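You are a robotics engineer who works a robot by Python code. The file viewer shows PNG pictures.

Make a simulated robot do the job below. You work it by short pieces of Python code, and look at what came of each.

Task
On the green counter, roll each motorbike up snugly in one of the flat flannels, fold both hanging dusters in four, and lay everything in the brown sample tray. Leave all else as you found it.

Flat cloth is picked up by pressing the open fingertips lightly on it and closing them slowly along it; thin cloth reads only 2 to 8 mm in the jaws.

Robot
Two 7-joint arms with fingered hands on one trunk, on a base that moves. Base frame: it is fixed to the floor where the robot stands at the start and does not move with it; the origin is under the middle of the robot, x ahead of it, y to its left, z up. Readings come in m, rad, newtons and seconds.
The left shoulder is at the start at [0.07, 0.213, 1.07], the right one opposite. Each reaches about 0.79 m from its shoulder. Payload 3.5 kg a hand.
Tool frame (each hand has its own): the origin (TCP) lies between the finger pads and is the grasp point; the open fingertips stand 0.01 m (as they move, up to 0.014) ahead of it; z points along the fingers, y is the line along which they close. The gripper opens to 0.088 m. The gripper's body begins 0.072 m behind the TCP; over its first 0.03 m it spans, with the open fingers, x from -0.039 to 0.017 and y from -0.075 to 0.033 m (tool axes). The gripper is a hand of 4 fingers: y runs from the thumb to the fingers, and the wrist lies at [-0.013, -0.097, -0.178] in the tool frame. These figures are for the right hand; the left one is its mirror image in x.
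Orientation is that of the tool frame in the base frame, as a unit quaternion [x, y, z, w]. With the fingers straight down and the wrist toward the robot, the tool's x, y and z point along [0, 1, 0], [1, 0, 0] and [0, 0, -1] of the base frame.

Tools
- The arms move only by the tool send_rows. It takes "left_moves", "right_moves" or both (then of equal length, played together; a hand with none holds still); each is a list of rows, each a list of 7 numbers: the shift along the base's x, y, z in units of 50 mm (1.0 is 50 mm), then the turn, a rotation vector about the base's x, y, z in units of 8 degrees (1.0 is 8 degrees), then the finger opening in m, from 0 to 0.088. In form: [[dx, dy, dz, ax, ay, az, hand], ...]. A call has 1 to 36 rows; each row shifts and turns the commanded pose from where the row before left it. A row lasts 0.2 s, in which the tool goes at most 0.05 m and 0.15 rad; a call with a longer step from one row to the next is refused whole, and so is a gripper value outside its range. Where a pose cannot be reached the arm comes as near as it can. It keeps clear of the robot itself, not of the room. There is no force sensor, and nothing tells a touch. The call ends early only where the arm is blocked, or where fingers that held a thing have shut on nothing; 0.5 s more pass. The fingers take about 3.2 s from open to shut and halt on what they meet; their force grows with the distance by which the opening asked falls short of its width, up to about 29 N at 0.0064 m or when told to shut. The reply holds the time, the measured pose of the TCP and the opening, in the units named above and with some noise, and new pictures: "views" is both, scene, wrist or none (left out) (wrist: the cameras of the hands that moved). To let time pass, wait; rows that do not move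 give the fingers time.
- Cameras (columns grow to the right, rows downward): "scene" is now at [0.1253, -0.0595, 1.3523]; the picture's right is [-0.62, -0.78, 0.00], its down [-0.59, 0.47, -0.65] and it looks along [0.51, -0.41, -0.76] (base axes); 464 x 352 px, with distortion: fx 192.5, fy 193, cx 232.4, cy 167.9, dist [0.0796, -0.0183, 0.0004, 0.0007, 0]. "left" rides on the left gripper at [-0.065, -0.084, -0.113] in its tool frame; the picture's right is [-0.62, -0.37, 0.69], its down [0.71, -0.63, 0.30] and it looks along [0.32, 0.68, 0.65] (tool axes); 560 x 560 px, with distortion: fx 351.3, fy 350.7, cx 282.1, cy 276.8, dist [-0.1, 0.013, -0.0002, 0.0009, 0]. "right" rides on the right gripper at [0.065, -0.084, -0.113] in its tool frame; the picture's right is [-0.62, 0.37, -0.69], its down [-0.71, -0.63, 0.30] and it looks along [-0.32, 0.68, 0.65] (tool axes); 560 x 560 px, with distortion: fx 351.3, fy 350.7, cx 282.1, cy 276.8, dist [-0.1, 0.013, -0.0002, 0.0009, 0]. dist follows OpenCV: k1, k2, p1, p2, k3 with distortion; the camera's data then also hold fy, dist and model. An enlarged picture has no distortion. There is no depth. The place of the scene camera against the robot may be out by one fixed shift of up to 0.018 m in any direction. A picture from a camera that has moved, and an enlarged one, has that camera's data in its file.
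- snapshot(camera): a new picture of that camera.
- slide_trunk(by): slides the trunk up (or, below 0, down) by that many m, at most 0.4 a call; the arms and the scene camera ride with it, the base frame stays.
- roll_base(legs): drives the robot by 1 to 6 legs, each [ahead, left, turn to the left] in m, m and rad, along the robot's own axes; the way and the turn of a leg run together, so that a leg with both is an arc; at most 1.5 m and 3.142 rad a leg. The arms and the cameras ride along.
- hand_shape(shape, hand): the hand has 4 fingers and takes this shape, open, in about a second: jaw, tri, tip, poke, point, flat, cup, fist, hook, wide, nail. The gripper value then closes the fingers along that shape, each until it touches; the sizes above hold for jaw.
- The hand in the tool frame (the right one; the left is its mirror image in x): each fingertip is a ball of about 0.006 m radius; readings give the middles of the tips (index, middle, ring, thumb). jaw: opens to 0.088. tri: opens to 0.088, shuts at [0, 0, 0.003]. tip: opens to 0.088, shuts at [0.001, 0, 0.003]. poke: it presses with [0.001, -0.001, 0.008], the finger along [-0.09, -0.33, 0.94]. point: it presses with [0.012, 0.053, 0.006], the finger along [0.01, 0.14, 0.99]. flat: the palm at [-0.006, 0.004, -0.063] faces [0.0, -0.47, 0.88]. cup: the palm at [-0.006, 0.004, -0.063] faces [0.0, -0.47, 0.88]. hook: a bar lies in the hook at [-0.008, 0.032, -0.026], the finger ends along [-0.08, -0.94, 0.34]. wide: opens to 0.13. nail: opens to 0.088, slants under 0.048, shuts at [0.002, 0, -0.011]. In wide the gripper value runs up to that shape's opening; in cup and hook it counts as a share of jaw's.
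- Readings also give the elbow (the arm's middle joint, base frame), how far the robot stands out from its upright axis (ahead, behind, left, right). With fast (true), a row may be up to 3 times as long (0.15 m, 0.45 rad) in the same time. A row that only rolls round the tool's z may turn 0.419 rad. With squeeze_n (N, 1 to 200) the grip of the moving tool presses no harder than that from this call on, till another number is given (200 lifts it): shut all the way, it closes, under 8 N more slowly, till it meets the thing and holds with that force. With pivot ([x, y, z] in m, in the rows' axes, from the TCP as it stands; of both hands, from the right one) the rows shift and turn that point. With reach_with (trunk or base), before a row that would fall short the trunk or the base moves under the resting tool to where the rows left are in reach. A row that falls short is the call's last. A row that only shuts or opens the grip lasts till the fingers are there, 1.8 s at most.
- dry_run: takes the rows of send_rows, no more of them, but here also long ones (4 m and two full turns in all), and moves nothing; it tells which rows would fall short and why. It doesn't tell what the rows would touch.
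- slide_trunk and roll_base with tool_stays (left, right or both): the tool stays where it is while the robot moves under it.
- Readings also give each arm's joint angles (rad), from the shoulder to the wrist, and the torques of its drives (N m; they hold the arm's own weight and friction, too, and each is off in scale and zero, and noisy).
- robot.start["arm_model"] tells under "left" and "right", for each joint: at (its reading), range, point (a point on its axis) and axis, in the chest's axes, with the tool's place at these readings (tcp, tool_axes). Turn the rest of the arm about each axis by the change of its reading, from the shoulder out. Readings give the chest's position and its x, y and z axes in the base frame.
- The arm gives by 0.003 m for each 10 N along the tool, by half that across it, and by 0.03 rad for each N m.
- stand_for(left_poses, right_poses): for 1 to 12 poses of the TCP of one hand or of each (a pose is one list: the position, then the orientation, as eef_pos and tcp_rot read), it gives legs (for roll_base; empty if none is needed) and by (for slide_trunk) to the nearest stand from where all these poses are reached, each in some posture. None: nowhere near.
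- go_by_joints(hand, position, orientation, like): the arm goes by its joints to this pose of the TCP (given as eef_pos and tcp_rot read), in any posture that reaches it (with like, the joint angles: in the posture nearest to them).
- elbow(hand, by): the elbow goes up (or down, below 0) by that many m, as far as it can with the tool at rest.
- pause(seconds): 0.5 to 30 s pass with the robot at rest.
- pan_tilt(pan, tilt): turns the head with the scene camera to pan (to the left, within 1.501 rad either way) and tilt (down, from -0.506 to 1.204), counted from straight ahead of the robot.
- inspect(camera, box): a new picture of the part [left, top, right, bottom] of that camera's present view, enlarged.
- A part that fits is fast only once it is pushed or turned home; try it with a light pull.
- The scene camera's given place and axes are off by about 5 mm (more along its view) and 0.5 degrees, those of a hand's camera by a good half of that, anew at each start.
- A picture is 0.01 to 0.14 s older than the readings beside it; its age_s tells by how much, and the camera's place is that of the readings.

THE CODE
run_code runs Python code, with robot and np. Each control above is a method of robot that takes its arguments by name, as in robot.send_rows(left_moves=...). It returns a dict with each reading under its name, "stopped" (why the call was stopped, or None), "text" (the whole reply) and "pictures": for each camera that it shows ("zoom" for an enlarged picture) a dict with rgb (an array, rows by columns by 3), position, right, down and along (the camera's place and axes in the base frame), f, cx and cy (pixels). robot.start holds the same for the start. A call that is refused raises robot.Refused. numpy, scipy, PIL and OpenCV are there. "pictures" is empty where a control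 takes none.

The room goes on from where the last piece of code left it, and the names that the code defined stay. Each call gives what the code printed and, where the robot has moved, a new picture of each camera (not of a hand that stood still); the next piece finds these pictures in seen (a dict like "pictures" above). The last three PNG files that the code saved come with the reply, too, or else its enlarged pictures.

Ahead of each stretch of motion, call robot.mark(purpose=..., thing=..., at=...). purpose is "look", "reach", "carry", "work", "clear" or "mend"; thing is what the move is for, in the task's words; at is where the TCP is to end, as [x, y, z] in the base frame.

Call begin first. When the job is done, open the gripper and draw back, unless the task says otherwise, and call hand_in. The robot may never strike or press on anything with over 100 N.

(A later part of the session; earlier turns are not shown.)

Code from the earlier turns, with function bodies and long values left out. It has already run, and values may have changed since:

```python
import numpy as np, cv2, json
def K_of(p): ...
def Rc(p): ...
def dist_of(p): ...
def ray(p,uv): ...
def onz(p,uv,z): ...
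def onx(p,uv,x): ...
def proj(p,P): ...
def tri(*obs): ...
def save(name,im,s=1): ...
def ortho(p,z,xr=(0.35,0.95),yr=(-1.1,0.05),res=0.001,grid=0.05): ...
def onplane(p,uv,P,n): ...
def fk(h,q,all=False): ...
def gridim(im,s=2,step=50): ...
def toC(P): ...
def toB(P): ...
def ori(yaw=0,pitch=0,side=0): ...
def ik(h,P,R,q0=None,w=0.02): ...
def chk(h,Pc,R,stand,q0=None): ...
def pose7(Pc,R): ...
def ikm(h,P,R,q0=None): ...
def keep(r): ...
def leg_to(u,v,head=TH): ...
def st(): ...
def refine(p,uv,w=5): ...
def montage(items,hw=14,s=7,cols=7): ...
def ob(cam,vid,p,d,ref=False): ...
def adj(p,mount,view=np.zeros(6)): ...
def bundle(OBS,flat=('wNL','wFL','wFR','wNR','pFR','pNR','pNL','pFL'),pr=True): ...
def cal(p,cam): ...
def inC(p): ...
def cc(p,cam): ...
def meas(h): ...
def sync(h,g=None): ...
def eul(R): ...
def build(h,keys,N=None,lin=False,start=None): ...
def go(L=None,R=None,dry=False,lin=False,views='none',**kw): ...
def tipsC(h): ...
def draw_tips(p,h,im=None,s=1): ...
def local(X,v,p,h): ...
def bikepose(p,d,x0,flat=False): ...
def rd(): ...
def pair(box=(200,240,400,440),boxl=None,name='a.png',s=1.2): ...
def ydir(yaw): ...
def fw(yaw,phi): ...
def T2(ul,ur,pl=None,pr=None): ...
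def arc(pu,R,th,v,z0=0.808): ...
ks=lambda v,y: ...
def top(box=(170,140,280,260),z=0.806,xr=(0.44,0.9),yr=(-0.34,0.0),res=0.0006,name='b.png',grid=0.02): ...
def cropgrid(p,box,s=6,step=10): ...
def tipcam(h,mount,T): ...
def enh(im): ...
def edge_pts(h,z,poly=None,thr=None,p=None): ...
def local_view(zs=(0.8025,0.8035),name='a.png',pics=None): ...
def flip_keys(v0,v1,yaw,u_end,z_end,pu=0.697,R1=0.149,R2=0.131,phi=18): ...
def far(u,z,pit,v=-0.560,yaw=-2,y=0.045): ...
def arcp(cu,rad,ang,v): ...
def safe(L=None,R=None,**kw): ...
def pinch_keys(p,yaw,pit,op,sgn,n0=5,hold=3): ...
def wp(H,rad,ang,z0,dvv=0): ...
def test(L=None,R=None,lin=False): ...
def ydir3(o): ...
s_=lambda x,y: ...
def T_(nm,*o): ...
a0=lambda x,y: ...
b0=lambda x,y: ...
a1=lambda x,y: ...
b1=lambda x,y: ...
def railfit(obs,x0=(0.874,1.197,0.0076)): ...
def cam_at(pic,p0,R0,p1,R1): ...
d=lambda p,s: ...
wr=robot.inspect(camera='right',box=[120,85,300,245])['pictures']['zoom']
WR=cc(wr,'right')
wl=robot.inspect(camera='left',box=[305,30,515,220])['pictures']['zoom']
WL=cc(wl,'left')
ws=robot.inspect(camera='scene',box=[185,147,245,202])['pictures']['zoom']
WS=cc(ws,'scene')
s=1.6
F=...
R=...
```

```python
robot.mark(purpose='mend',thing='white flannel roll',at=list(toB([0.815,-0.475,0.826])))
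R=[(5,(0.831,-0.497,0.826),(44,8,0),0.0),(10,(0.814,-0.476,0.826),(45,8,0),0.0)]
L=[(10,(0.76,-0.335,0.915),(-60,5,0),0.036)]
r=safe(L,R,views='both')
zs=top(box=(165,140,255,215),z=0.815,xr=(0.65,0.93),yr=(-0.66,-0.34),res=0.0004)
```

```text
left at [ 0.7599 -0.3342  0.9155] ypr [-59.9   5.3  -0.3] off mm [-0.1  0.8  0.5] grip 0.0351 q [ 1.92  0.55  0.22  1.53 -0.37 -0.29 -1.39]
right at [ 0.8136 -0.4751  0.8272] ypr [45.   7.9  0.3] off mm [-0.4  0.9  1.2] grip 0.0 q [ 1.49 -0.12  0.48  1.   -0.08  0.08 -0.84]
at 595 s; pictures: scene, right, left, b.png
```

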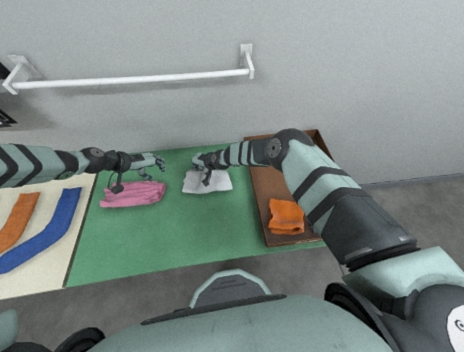

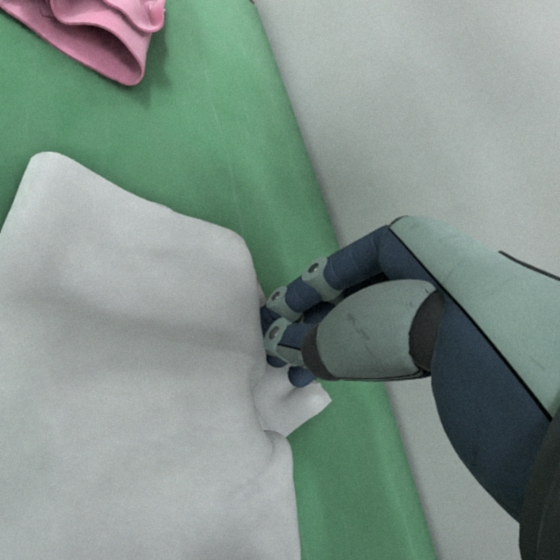

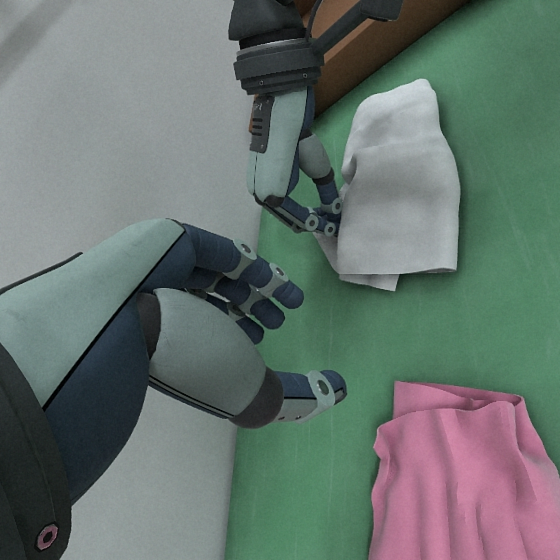

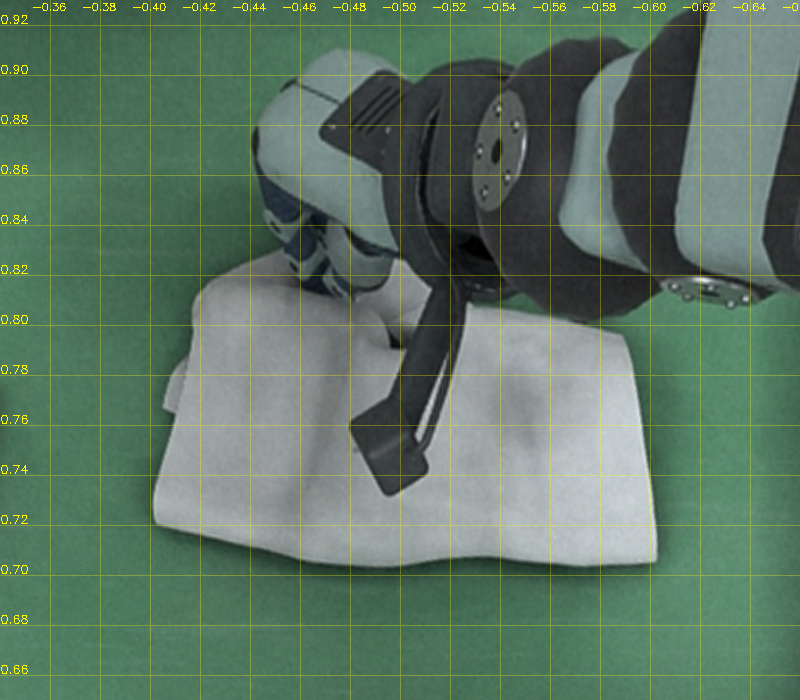

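```python
robot.mark(purpose='reach',thing='white flannel roll',at=list(toB([0.80,-0.60,0.875])))
R=[(2,(0.821,-0.480,0.84),(45,8,0),0.0),(5,(0.822,-0.505,0.878),(44,6,0),0.034),(12,(0.805,-0.615,0.885),(40,0,0),0.034)]
r=safe(R=R,views='both')
zs=top(box=(165,140,255,215),z=0.815,xr=(0.65,0.93),yr=(-0.66,-0.34),res=0.0004)
wl=robot.inspect(camera='left',box=[290,130,480,320])['pictures']['zoom'];WL=cc(wl,'left');save('a.png',np.clip((wl['rgb'].astype(float)-50)*1.8,0,255).astype('u1'),1.5)
```

```text
right at [ 0.8044 -0.6144  0.886 ] ypr [40.1 -0.1  0.1] off mm [-0.6  0.6  1. ] grip 0.0321 q [ 1.81  0.17  0.4   1.42 -0.04  0.04 -0.85]
at 598 s; pictures: scene, right, b.png, a.png
```

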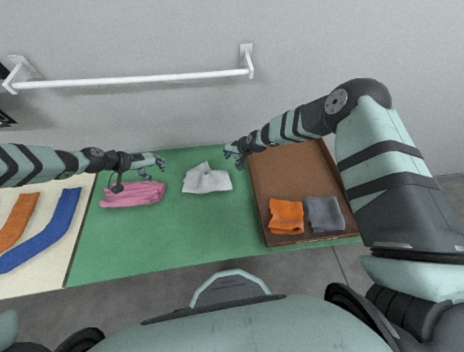

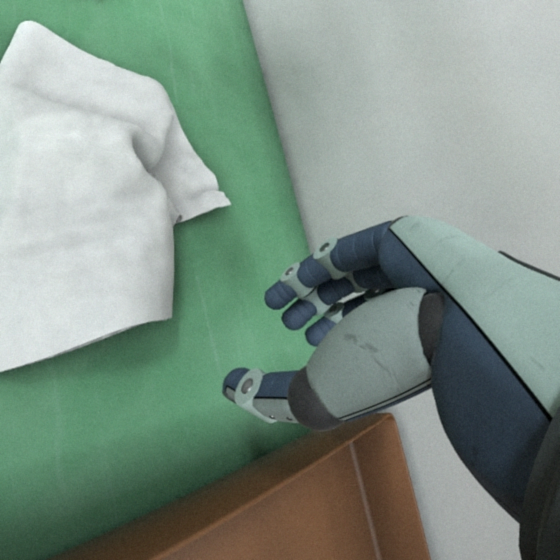

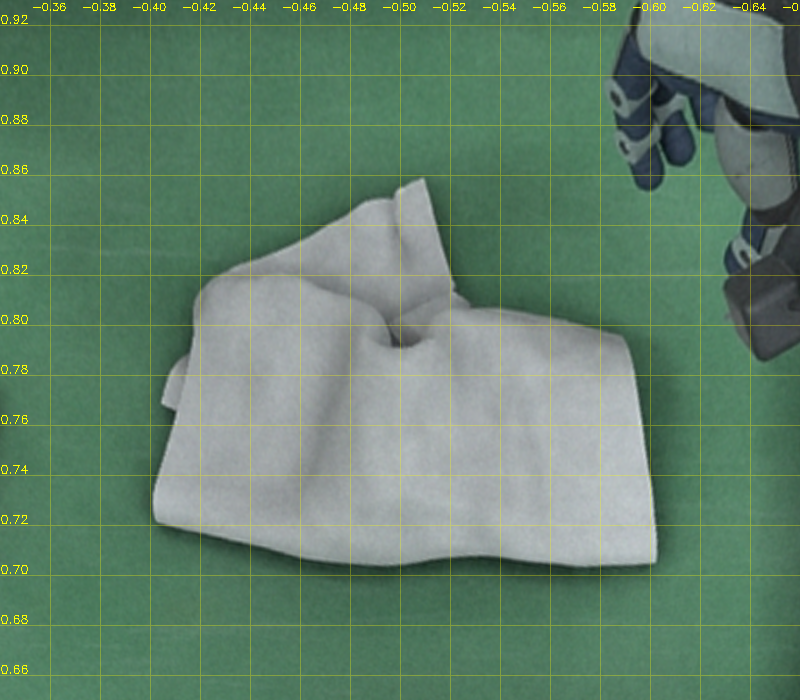

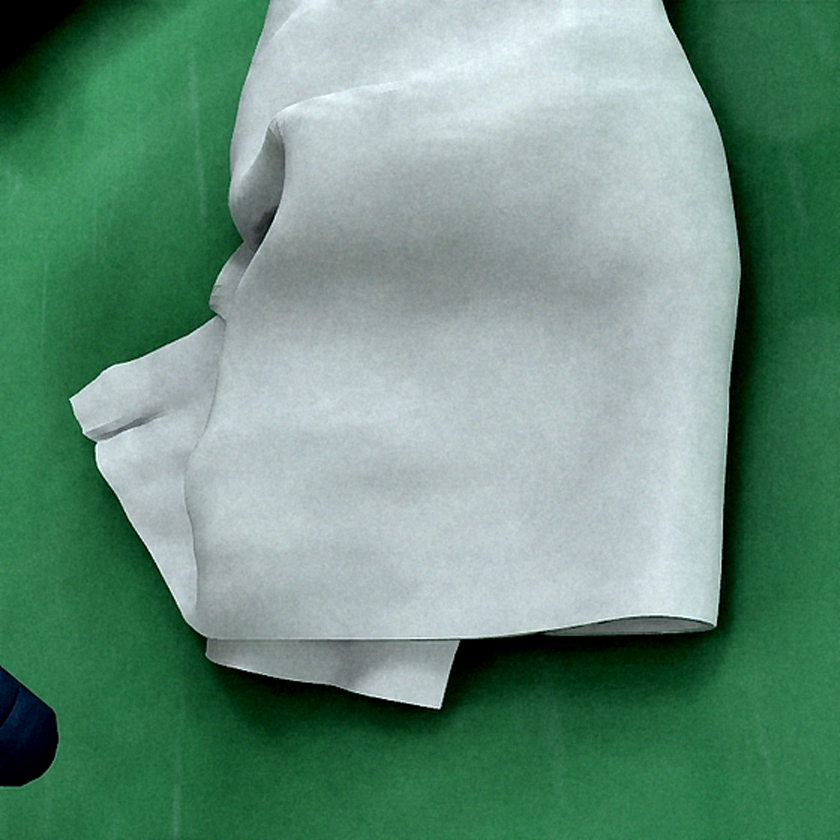

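```python
S=cc(zs,'scene');Rr=cc(r['pictures']['right'],'right')
def proj(p,X):
    c=(np.array(X)-p['position'])@Rc(p);return (c[0]/c[2]*p['f']+p['cx'],c[1]/c[2]*p.get('fy',p['f'])+p['cy'])
sp=lambda u,v:(S,proj(S,[u,v,0.815]))
T_('inner corner',(WL,d((441,708),1.5)),sp(0.768,-0.4045))
T_('near fold left',(WL,d((717,627),1.5)),sp(0.722,-0.402),(Rr,(25,20)))
T_('outer far-left',(WL,d((203,635),1.5)),sp(0.812,-0.419),(Rr,(153,80)))
T_('tip',(WL,d((70,400),1.5)),sp(0.858,-0.509),(Rr,(230,205)))
T_('far right',sp(0.795,-0.590),(Rr,(172,319)))
for z in (0.805,0.812,0.82): print(z,np.round(onz(WL,d((207,660),1.5),z),4),np.round(onz(Rr,(172,319),z),4),np.round(onz(Rr,(175,270),z),4))
wr=robot.inspect(camera='right',box=[0,0,280,380])['pictures']['zoom'];save('c.png',np.clip((wr['rgb'].astype(float)-110)*1.9,0,255).astype('u1'),1.7)
print(WL['position'],Rr['position'])
```

```text
inner corner [ 0.7703 -0.4034  0.8093] [0.9 0.9]
near fold left [ 0.726  -0.4005  0.8125] [3.7 2.5 6.1]
outer far-left [ 0.8068 -0.4229  0.8256] [1.2 2.4 1.6]
tip [ 0.8561 -0.5102  0.8179] [3.4 1.  3.6]
far right [ 0.7971 -0.5895  0.8158] [2.3 2.3]
0.805 [ 0.8225 -0.4328  0.805 ] [ 0.8056 -0.5871  0.805 ] [ 0.8138 -0.5556  0.805 ]
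0.812 [ 0.8171 -0.4281  0.812 ] [ 0.8017 -0.5882  0.812 ] [ 0.8096 -0.5578  0.812 ]
0.82 [ 0.8109 -0.4226  0.82  ] [ 0.7973 -0.5894  0.82  ] [ 0.8048 -0.5604  0.82  ]
[ 0.6569 -0.2857  1.0203] [ 0.6974 -0.6176  0.9991]
at 598 s; pictures: c.png
```

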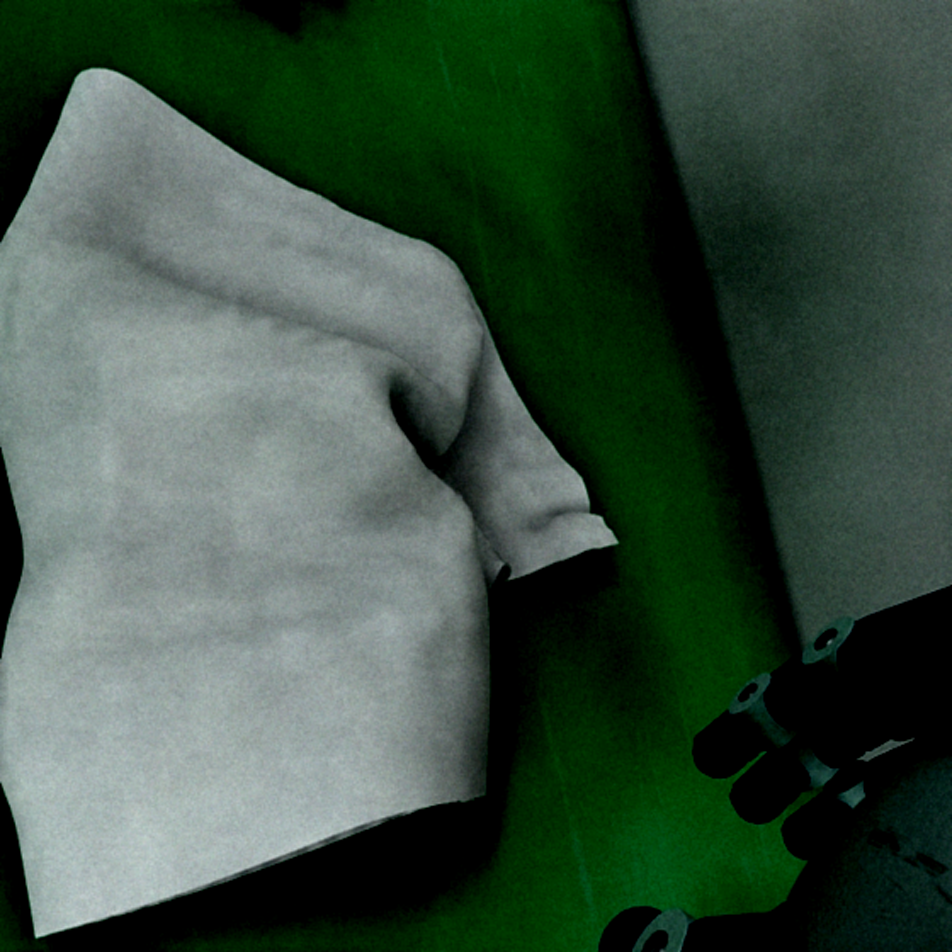

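```python
st()
pL=np.array([0.804,-0.435,0.8155]);pR=np.array([0.796,-0.574,0.8175])
robot.mark(purpose='reach',thing='white flannel roll',at=list(toB(pL)))
L=[(9,tuple(pL+[0,0.006,0.055]),(-22,-8,0),0.034),(13,tuple(pL+[0,0,0.026]),(-21,-10,0),0.034)]
R=[(9,tuple(pR+[0,-0.006,0.052]),(22,-8,0),0.034),(13,tuple(pR+[0,0,0.024]),(21,-10,0),0.034)]
r=safe(L,R,views='both')
zl,zr=pair(box=(150,230,370,450),s=1.2);print(tipsC('left'),tipsC('right'))
```

```text
left C [ 0.76   -0.3338  0.9154] yaw/side/pitch [-59.8  -0.2   5.2] grip 0.0351 q [ 1.92  0.55  0.22  1.53 -0.37 -0.29 -1.39] elb [ 0.54 -0.18  1.32]
right C [ 0.8044 -0.6144  0.886 ] yaw/side/pitch [40.1  0.1 -0.1] grip 0.0321 q [ 1.81  0.17  0.4   1.42 -0.04  0.04 -0.85] elb [ 0.59 -0.79  1.3 ]
t 597.6 chest [ 0.2281 -0.5383  1.2571] base [0.1748, -0.555, -0.09] out [0.64, 0.26, 0.43, 0.32]
left at [ 0.8039 -0.4336  0.8411] ypr [-21.  -10.1  -0.1] off mm [-0.1  1.4 -0.4] grip 0.0342 q [ 1.68  0.12  0.5   1.26  0.27  0.01 -0.6 ]
right at [ 0.7956 -0.5734  0.8421] ypr [ 21.1 -10.2   0.3] off mm [-0.4  0.6  0.6] grip 0.0321 q [ 1.67 -0.05  0.5   1.21  0.32  0.   -0.45]
[[ 0.8221 -0.4464  0.8324]
 [ 0.8282 -0.4329  0.8343]
 [ 0.833  -0.4199  0.835 ]
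 [ 0.7811 -0.4242  0.8424]] [[ 0.8144 -0.5606  0.8339]
 [ 0.8195 -0.5741  0.8338]
 [ 0.8253 -0.5861  0.8379]
 [ 0.7744 -0.5822  0.8435]]
at 601 s; pictures: scene, right, left, a.png
```

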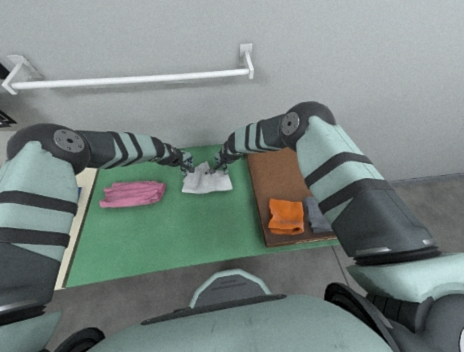

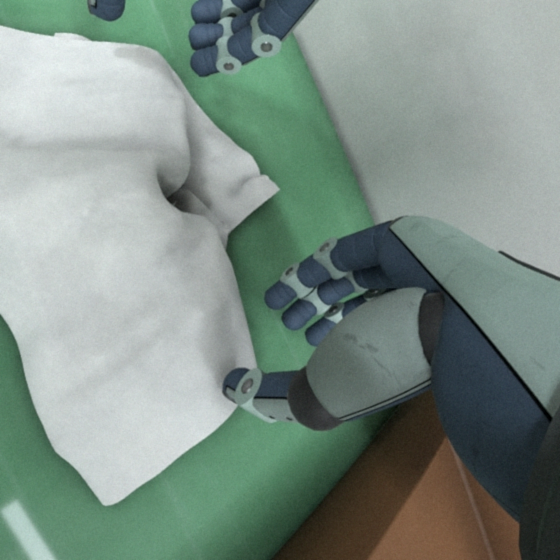

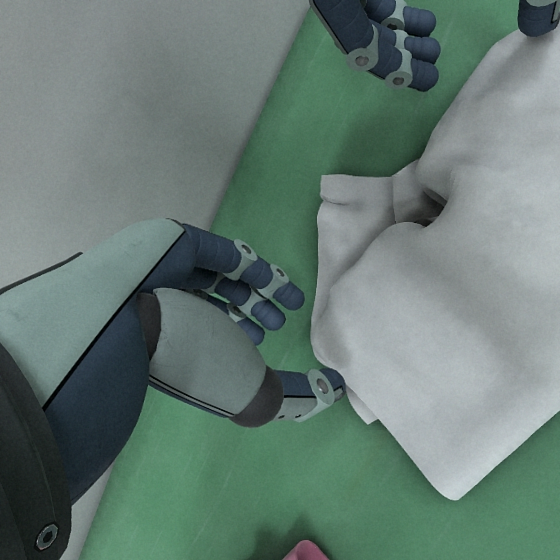

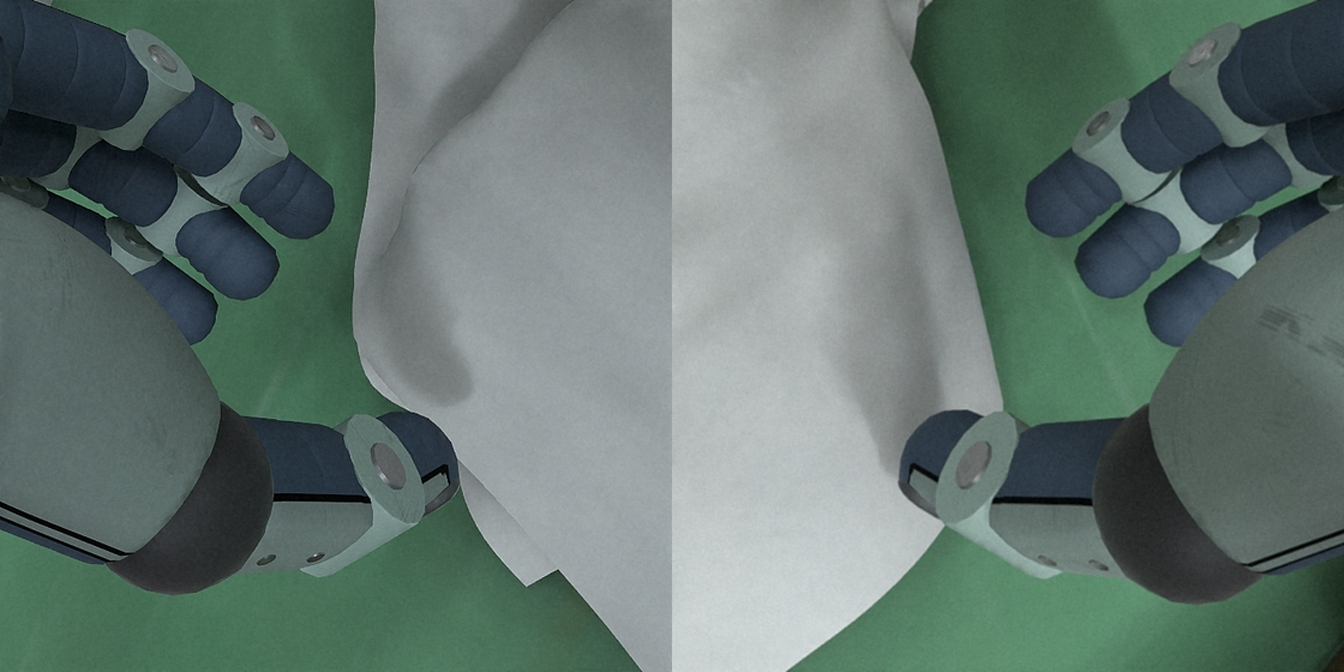

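```python
L3=cc(r['pictures']['left'],'left');R3=cc(r['pictures']['right'],'right')
ims=[]
for p,h,yr,z in ((L3,'left',(-0.50,-0.39),0.826),(R3,'right',(-0.62,-0.51),0.824)):
    im=ortho(p,z,xr=(0.74,0.85),yr=yr,res=0.0002,grid=0.01)
    for t in tipsC(h): cv2.circle(im,(int((yr[1]-t[1])/0.0002),int((0.85-t[0])/0.0002)),30,(255,0,0),1)
    ims.append(im[:549,:549])
save('a.png',np.hstack(ims),1.2)
T_('wheel far rim',(L3,(334,290)),(R3,(186,92)))
T_('outer corner',(L3,(316,352)),(R3,(158,52)),(WL,d((203,635),1.5)))
T_('inner corner',(L3,(367,424)),(R3,(56,34)),(WL,d((441,708),1.5)))
```

```text
wheel far rim [ 0.7989 -0.4629  0.8493] [4.2 4.2]
outer corner [ 0.8102 -0.4274  0.8234] [5.3 6.1 1.3]
inner corner [ 0.7738 -0.4061  0.8069] [3.5 5.2 3. ]
at 601 s; pictures: a.png
```

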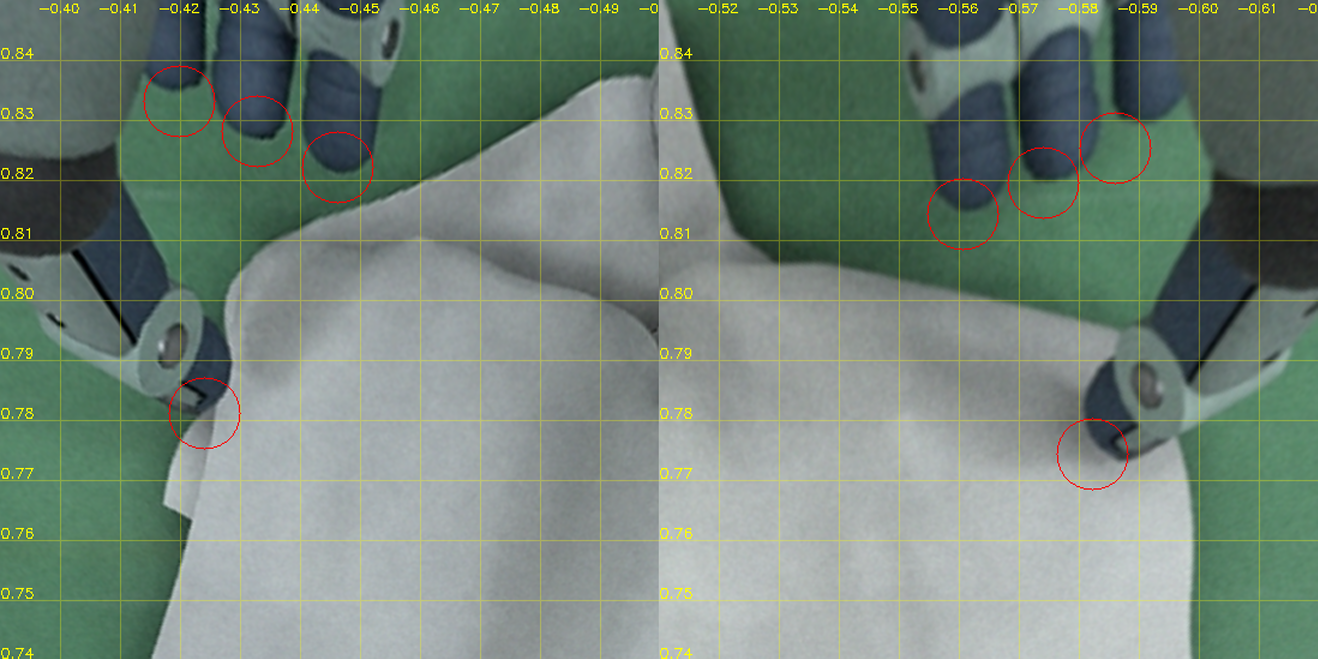

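```python
pL=np.array([0.803,-0.4395,0.8155]);pR=np.array([0.797,-0.573,0.8175])
robot.mark(purpose='reach',thing='white flannel roll',at=list(toB(pL)))
L=[(4,tuple(pL+[0,0,0.022]),(-9,-10,0),0.036),(9,tuple(pL),(-9,-10,0),0.036)]
R=[(4,tuple(pR+[0,0,0.022]),(33,-10,0),0.04),(9,tuple(pR),(33,-10,0),0.04)]
r=safe(L,R,views='both')
zl,zr=pair(box=(150,230,370,450),s=1.2);print(tipsC('left'),tipsC('right'))
```

```text
left at [ 0.803  -0.4389  0.8149] ypr [ -9.2 -10.1  -0.2] off mm [-0.   0.6 -0.6] grip 0.0354 q [ 1.6   0.07  0.53  1.18  0.38  0.08 -0.41]
right at [ 0.7962 -0.5731  0.819 ] ypr [ 32.8 -10.4   0.3] off mm [-0.8 -0.1  1.5] grip 0.0381 q [ 1.6  -0.06  0.43  1.11  0.18 -0.08 -0.64]
[[ 0.825  -0.4479  0.8068]
 [ 0.8276 -0.4335  0.8079]
 [ 0.8297 -0.42    0.8099]
 [ 0.7784 -0.4354  0.8174]] [[ 0.8144 -0.5561  0.81  ]
 [ 0.8222 -0.5668  0.8108]
 [ 0.8302 -0.5783  0.8143]
 [ 0.773  -0.5877  0.8211]]
at 603 s; pictures: scene, right, left, a.png
```

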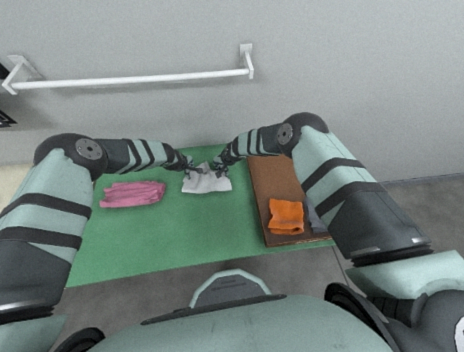

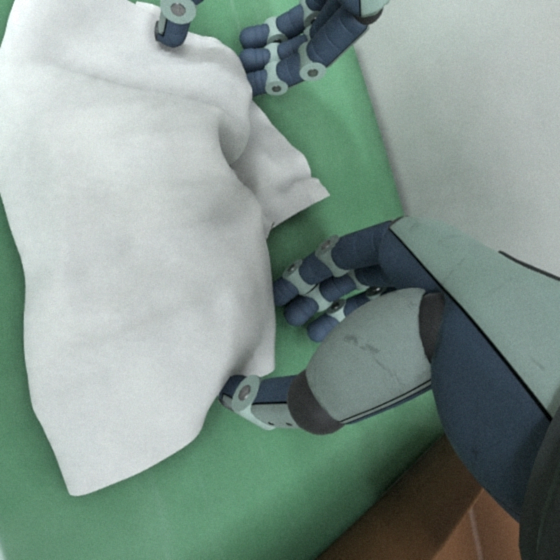

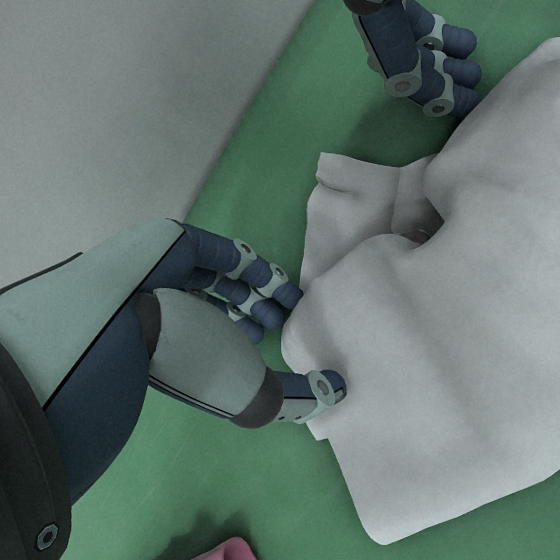

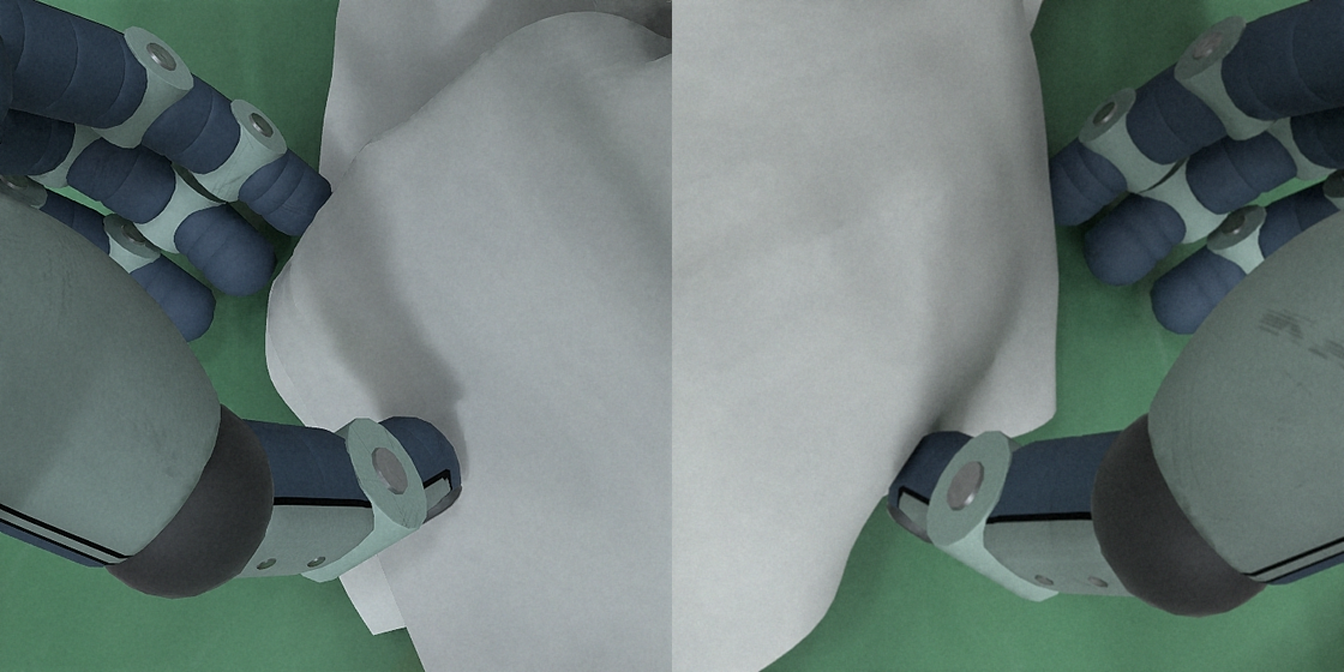

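```python
cL=pL-0.008*ydir(-9)+[0,0,-0.0025];cR=pR-0.005*ydir(33)+[0,0.002,-0.003]
L=[(8,tuple(cL),(-9,-7,0),0.0),(10,None,None,0.0)]
R=[(8,tuple(cR),(33,-7,0),0.0),(10,None,None,0.0)]
r=safe(L,R,lin=True,views='both',squeeze_n=12)
zl,zr=pair(box=(170,250,370,450),s=1.2);rd()
```

```text
left at [ 0.7949 -0.4361  0.8136] ypr [-9.  -7.   0.2] off mm [-0.2  2.1  0.6] grip 0.0 q [ 1.61  0.1   0.52  1.28  0.35  0.2  -0.4 ]
right at [ 0.793  -0.5735  0.8154] ypr [32.8 -7.5  0.2] off mm [0.2 0.2 0.9] grip 0.0 q [ 1.6  -0.04  0.43  1.16  0.14  0.   -0.65]
  left tq [13.79, 0.51, 1.81, -1.57, -0.2, 0.24, -0.03] tips [[-1.8, 2.4, 2.9], [9.2, 3.2, 3.5], [23.4, -1.3, -0.2], [1.2, -8.6, 3.4]]
  right tq [15.85, -0.5, 2.33, -2.25, -0.46, 0.13, 0.0] tips [[7.9, 1.8, 3.9], [-9.9, 0.3, 4.1], [-22.1, -2.0, -0.2], [0.9, -7.9, 2.8]]
at 606 s; pictures: scene, right, left, a.png
```

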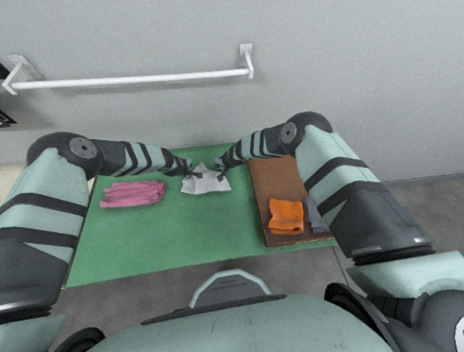

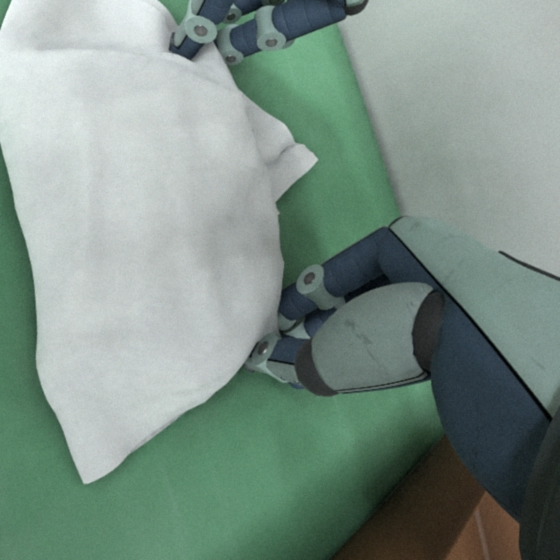

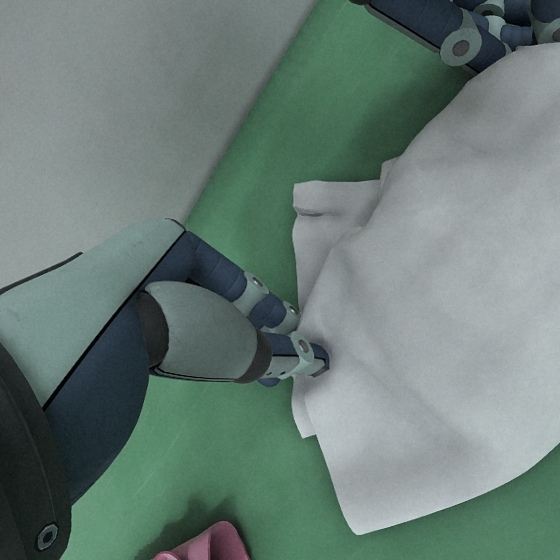

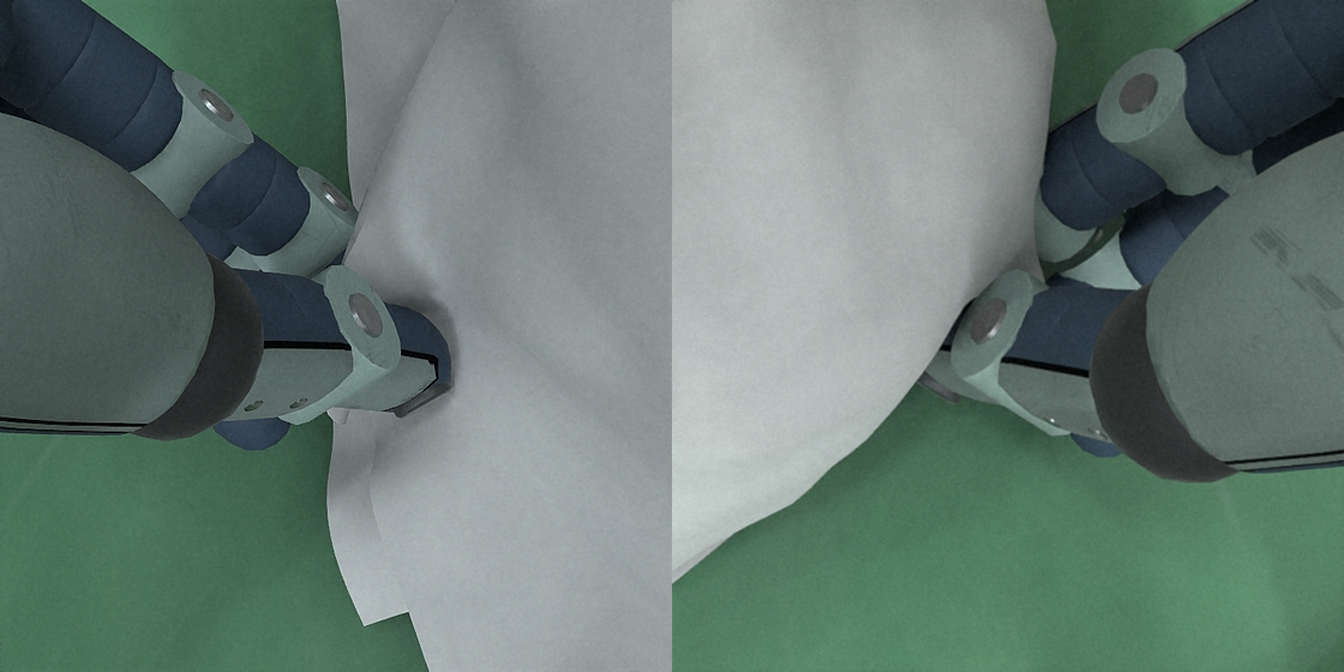

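```python
robot.mark(purpose='carry',thing='white flannel roll',at=list(toB([0.788,-0.436,0.85])))
L=[(8,(0.788,-0.436,0.850),(-11,-5,0),0.0)]
R=[(8,(0.786,-0.575,0.852),(31,-5,0),0.0)]
r=safe(L,R,views='both')
zl,zr=pair(box=(120,250,370,500),s=1.2);rd()
zs=robot.inspect(camera='scene',box=[170,145,245,205])['pictures']['zoom'];save('c.png',zs['rgb'],1.5)
```

```text
left at [ 0.7883 -0.4343  0.8504] ypr [-11.1  -5.    0. ] off mm [0.3 1.7 0.4] grip 0.0 q [ 1.74  0.15  0.52  1.46  0.34  0.26 -0.41]
right at [ 0.786  -0.5737  0.8523] ypr [30.8 -5.3  0.3] off mm [0.  1.3 0.3] grip 0.0 q [ 1.73  0.    0.46  1.36  0.16  0.1  -0.6 ]
  left tq [14.53, -0.31, 2.6, -1.54, -0.33, 0.4, 0.08] tips [[-1.8, 2.4, 2.9], [9.2, 3.2, 3.5], [23.4, -1.3, -0.2], [1.2, -8.6, 3.4]]
  right tq [16.55, 0.08, 2.63, -2.54, -0.39, 0.36, 0.03] tips [[7.9, 1.8, 3.9], [-9.9, 0.3, 4.1], [-22.1, -2.0, -0.2], [0.9, -7.9, 2.8]]
at 608 s; pictures: scene, right, left, a.png, c.png
```

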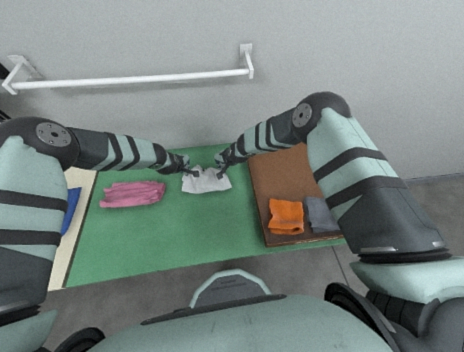

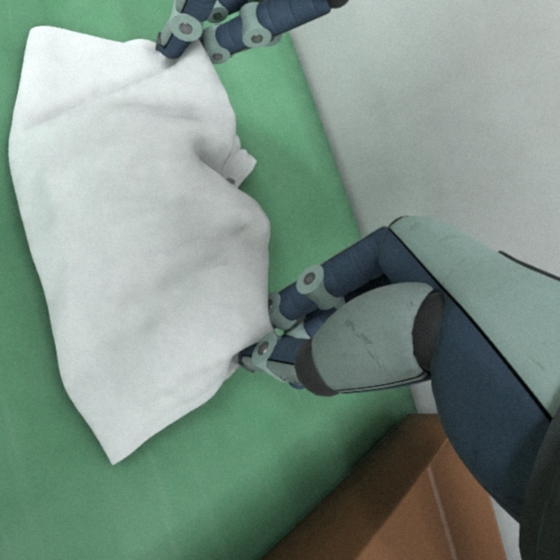

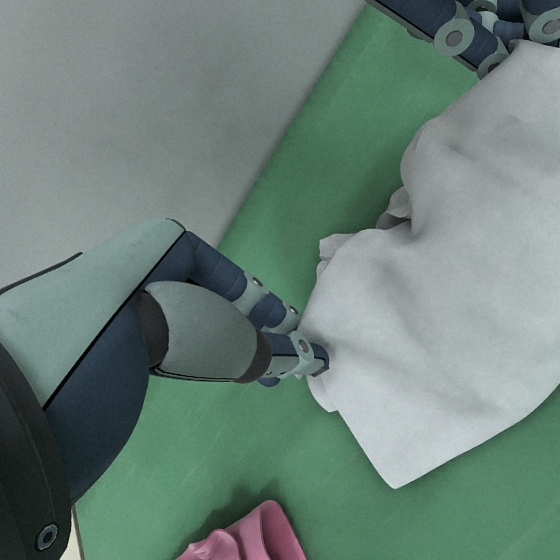

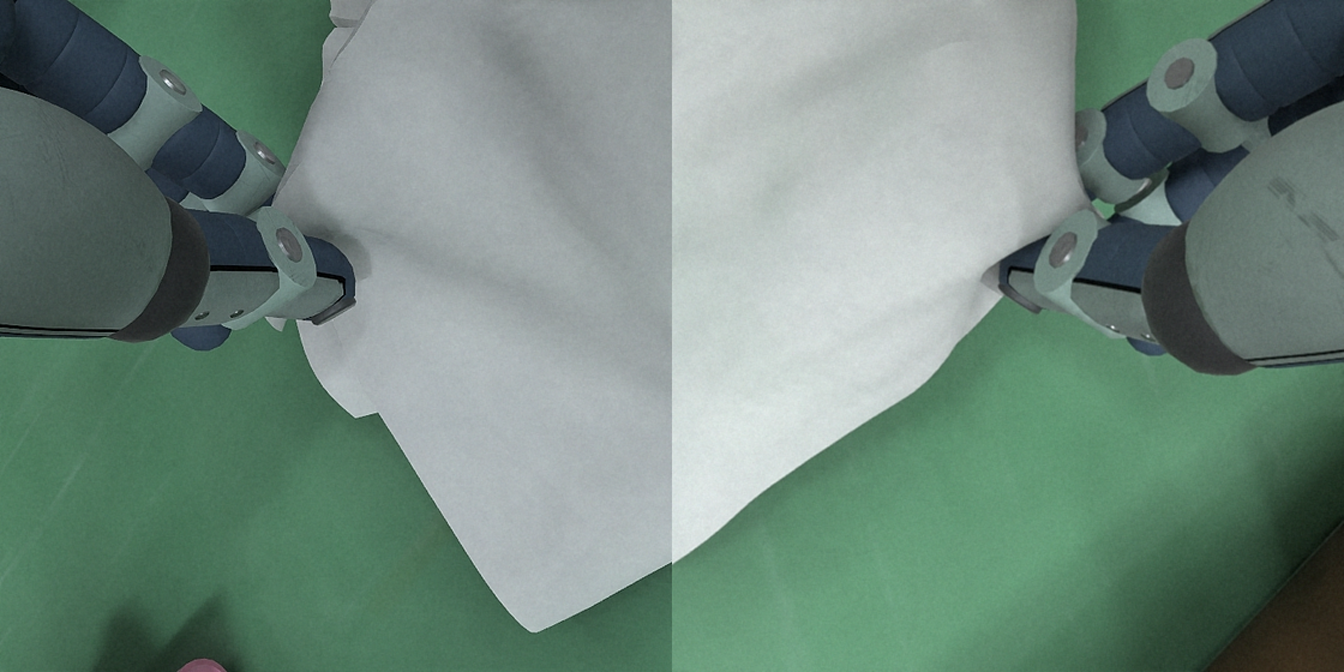

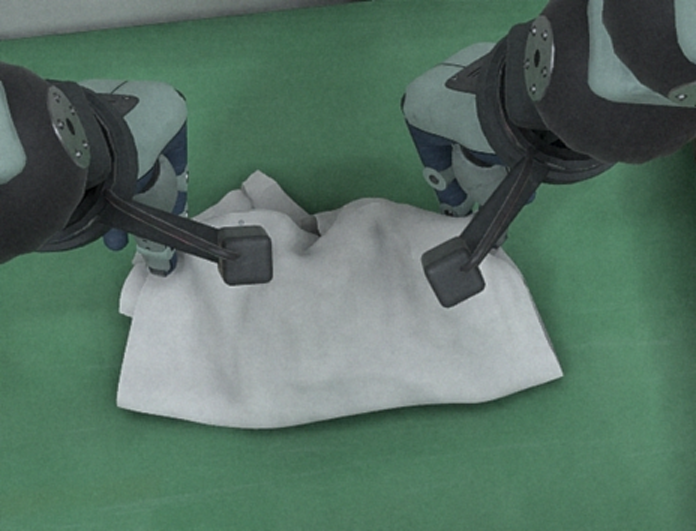

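```python
robot.mark(purpose='carry',thing='white flannel roll',at=list(toB([0.745,-0.434,0.91])))
L=[(6,(0.768,-0.435,0.885),(-13,-1,0),0.0),(11,(0.745,-0.433,0.912),(-15,3,0),0.0)]
R=[(6,(0.767,-0.577,0.887),(28,-1,0),0.0),(11,(0.746,-0.579,0.914),(24,3,0),0.0)]
r=safe(L,R,views='both');rd()
zs=robot.inspect(camera='scene',box=[170,145,245,205])['pictures']['zoom'];save('c.png',zs['rgb'],1.5)
```

```text
left at [ 0.7447 -0.4309  0.912 ] ypr [-14.8   3.1   0.1] off mm [-0.3  2.1  0. ] grip 0.0 q [ 1.93  0.27  0.51  1.87  0.29  0.55 -0.45]
right at [ 0.7463 -0.5774  0.9145] ypr [24.3  2.4  0. ] off mm [0.3 1.6 0.5] grip 0.0 q [ 1.94  0.1   0.53  1.78  0.25  0.45 -0.46]
  left tq [13.46, -0.48, 3.15, -0.43, -0.33, 0.61, 0.11] tips [[-1.8, 2.4, 2.9], [9.2, 3.2, 3.5], [23.4, -1.3, -0.2], [1.2, -8.6, 3.4]]
  right tq [14.72, 1.05, 3.13, -1.78, -0.43, 0.34, 0.01] tips [[7.9, 1.8, 3.9], [-9.9, 0.3, 4.1], [-22.1, -2.0, -0.2], [0.2, -7.7, 3.3]]
at 611 s; pictures: scene, right, left, c.png
```

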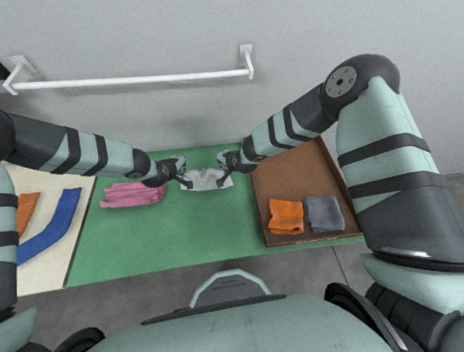

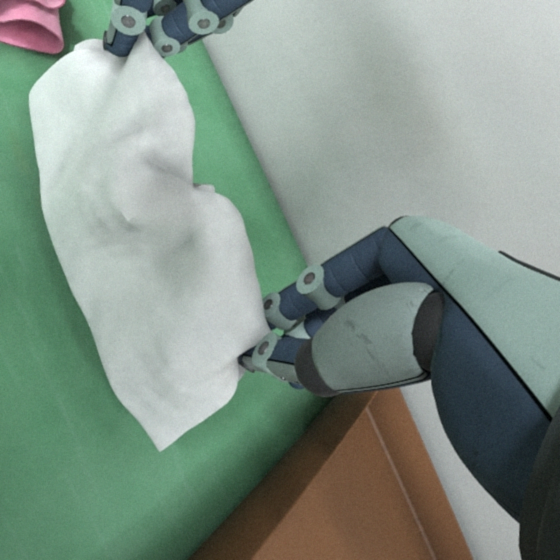

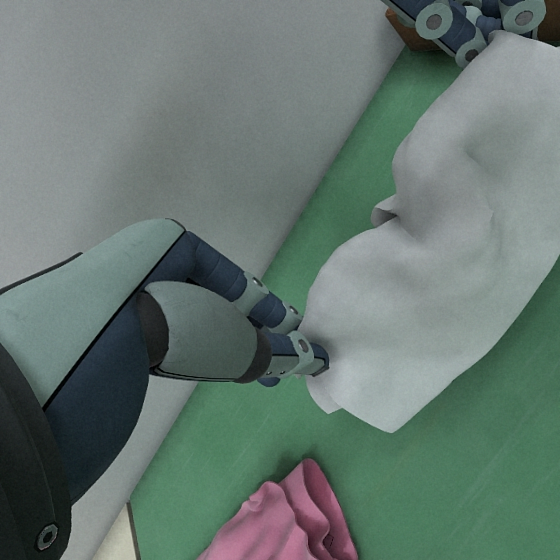

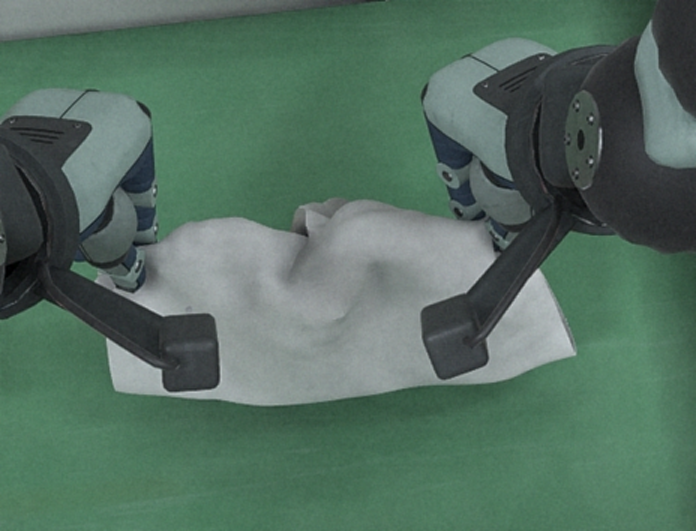

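```python
S=cc(zs,'scene');L3=cc(r['pictures']['left'],'left');R3=cc(r['pictures']['right'],'right')
T_('bottom left',(L3,(393,432)),(R3,(30,92)),(S,d((115,390),1.5)))
T_('bottom right',(R3,(160,450)),(S,d((575,355),1.5)))
T_('handlebar tip',(L3,(493,218)),(R3,(128,218)),(S,d((343,320),1.5)))
T_('small tube',(L3,(378,215)),(R3,(205,186)),(S,d((300,212),1.5)))
q=cam_at(pl0 if 'pl0' in globals() else L3,*meas('left'),np.array([0.5548,-0.0989,0.8506]),ori(-90,2.2,-0.4))
print('stool foot',np.round(onz(q,(347,88),0.0),2),np.round(onz(q,(392,45),0.0),2))
sc=cc(r['pictures']['scene'],'scene');save('a.png',ortho(sc,0.0,xr=(-0.1,1.0),yr=(-1.6,-0.2),res=0.002,grid=0.1))
```

```text
bottom left [ 0.7185 -0.4086  0.8503] [4.1 4.2 3. ]
bottom right [ 0.7102 -0.6073  0.8446] [1.9 1.9]
handlebar tip [ 0.7061 -0.5104  0.9093] [2.6 4.4 1.8]
small tube [ 0.762  -0.497   0.9007] [4.  2.2 2. ]
stool foot [ 0.17 -1.67  0.  ] [-0.1 -1.6  0. ]
at 611 s; pictures: a.png
```

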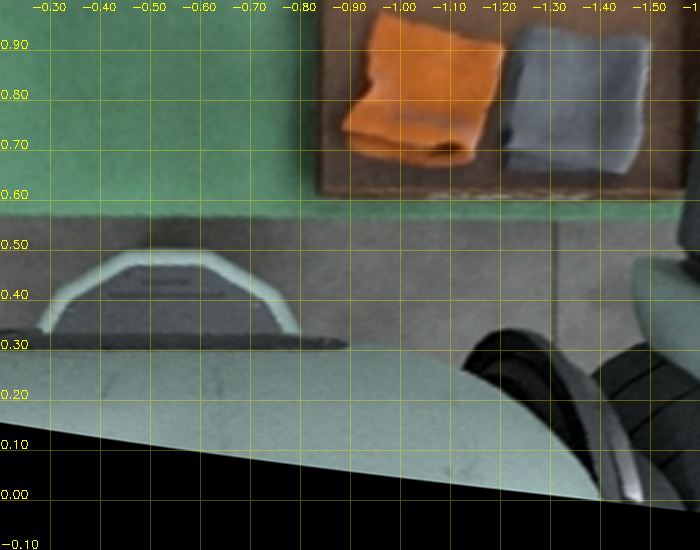

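```python
robot.mark(purpose='carry',thing='white flannel roll',at=list(toB([0.80,-0.785,0.975])))
L=[(10,(0.79,-0.478,0.975),(-18,20,0),0.0)]
R=[(10,(0.791,-0.626,0.977),(21,20,0),0.0)]
r=safe(L,R,views='none')
if r is not None:
    r=keep(robot.roll_base(legs=[leg_to(0.224,-0.845)]));sync('left');sync('right');st();rd()
    zs=robot.inspect(camera='scene',box=[130,110,320,270])['pictures']['zoom'];save('c.png',zs['rgb'],1.5)
```

```text
left at [ 0.7906 -0.4763  0.9753] ypr [-18.1  20.3  -0.1] off mm [0.6 1.7 0.3] grip 0.0 q [ 1.99  0.24  0.53  1.88  0.11  0.76 -0.56]
right at [ 0.7913 -0.625   0.978 ] ypr [20.8 19.7  0.1] off mm [0.3 1.  1. ] grip 0.0 q [ 2.04  0.29  0.41  1.9  -0.06  0.69 -0.67]
left C [ 0.7867 -0.7884  0.9751] yaw/side/pitch [-18.4   0.   20.2] grip 0.0 q [ 1.98  0.24  0.53  1.88  0.11  0.76 -0.56] elb [ 0.57 -0.58  1.35]
right C [ 0.7873 -0.9371  0.978 ] yaw/side/pitch [20.5  0.1 19.6] grip 0.0 q [ 2.04  0.29  0.41  1.9  -0.06  0.69 -0.67] elb [ 0.56 -1.13  1.36]
t 635.1 chest [ 0.2244 -0.8482  1.2584] base [0.1373, -0.8641, -0.095] out [0.6, 0.26, 0.34, 0.35]
  left tq [13.5, 0.09, 3.07, -1.02, -0.6, 0.59, 0.06] tips [[-1.8, 2.4, 2.9], [9.2, 3.2, 3.5], [23.4, -1.3, -0.2], [1.2, -8.6, 3.4]]
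  right tq [14.24, -0.2, 3.23, -1.68, -0.77, 0.43, 0.02] tips [[7.9, 1.8, 3.9], [-9.9, 0.3, 4.1], [-22.1, -2.0, -0.2], [0.2, -7.7, 3.3]]
at 635 s; pictures: scene, right, left, c.png
```

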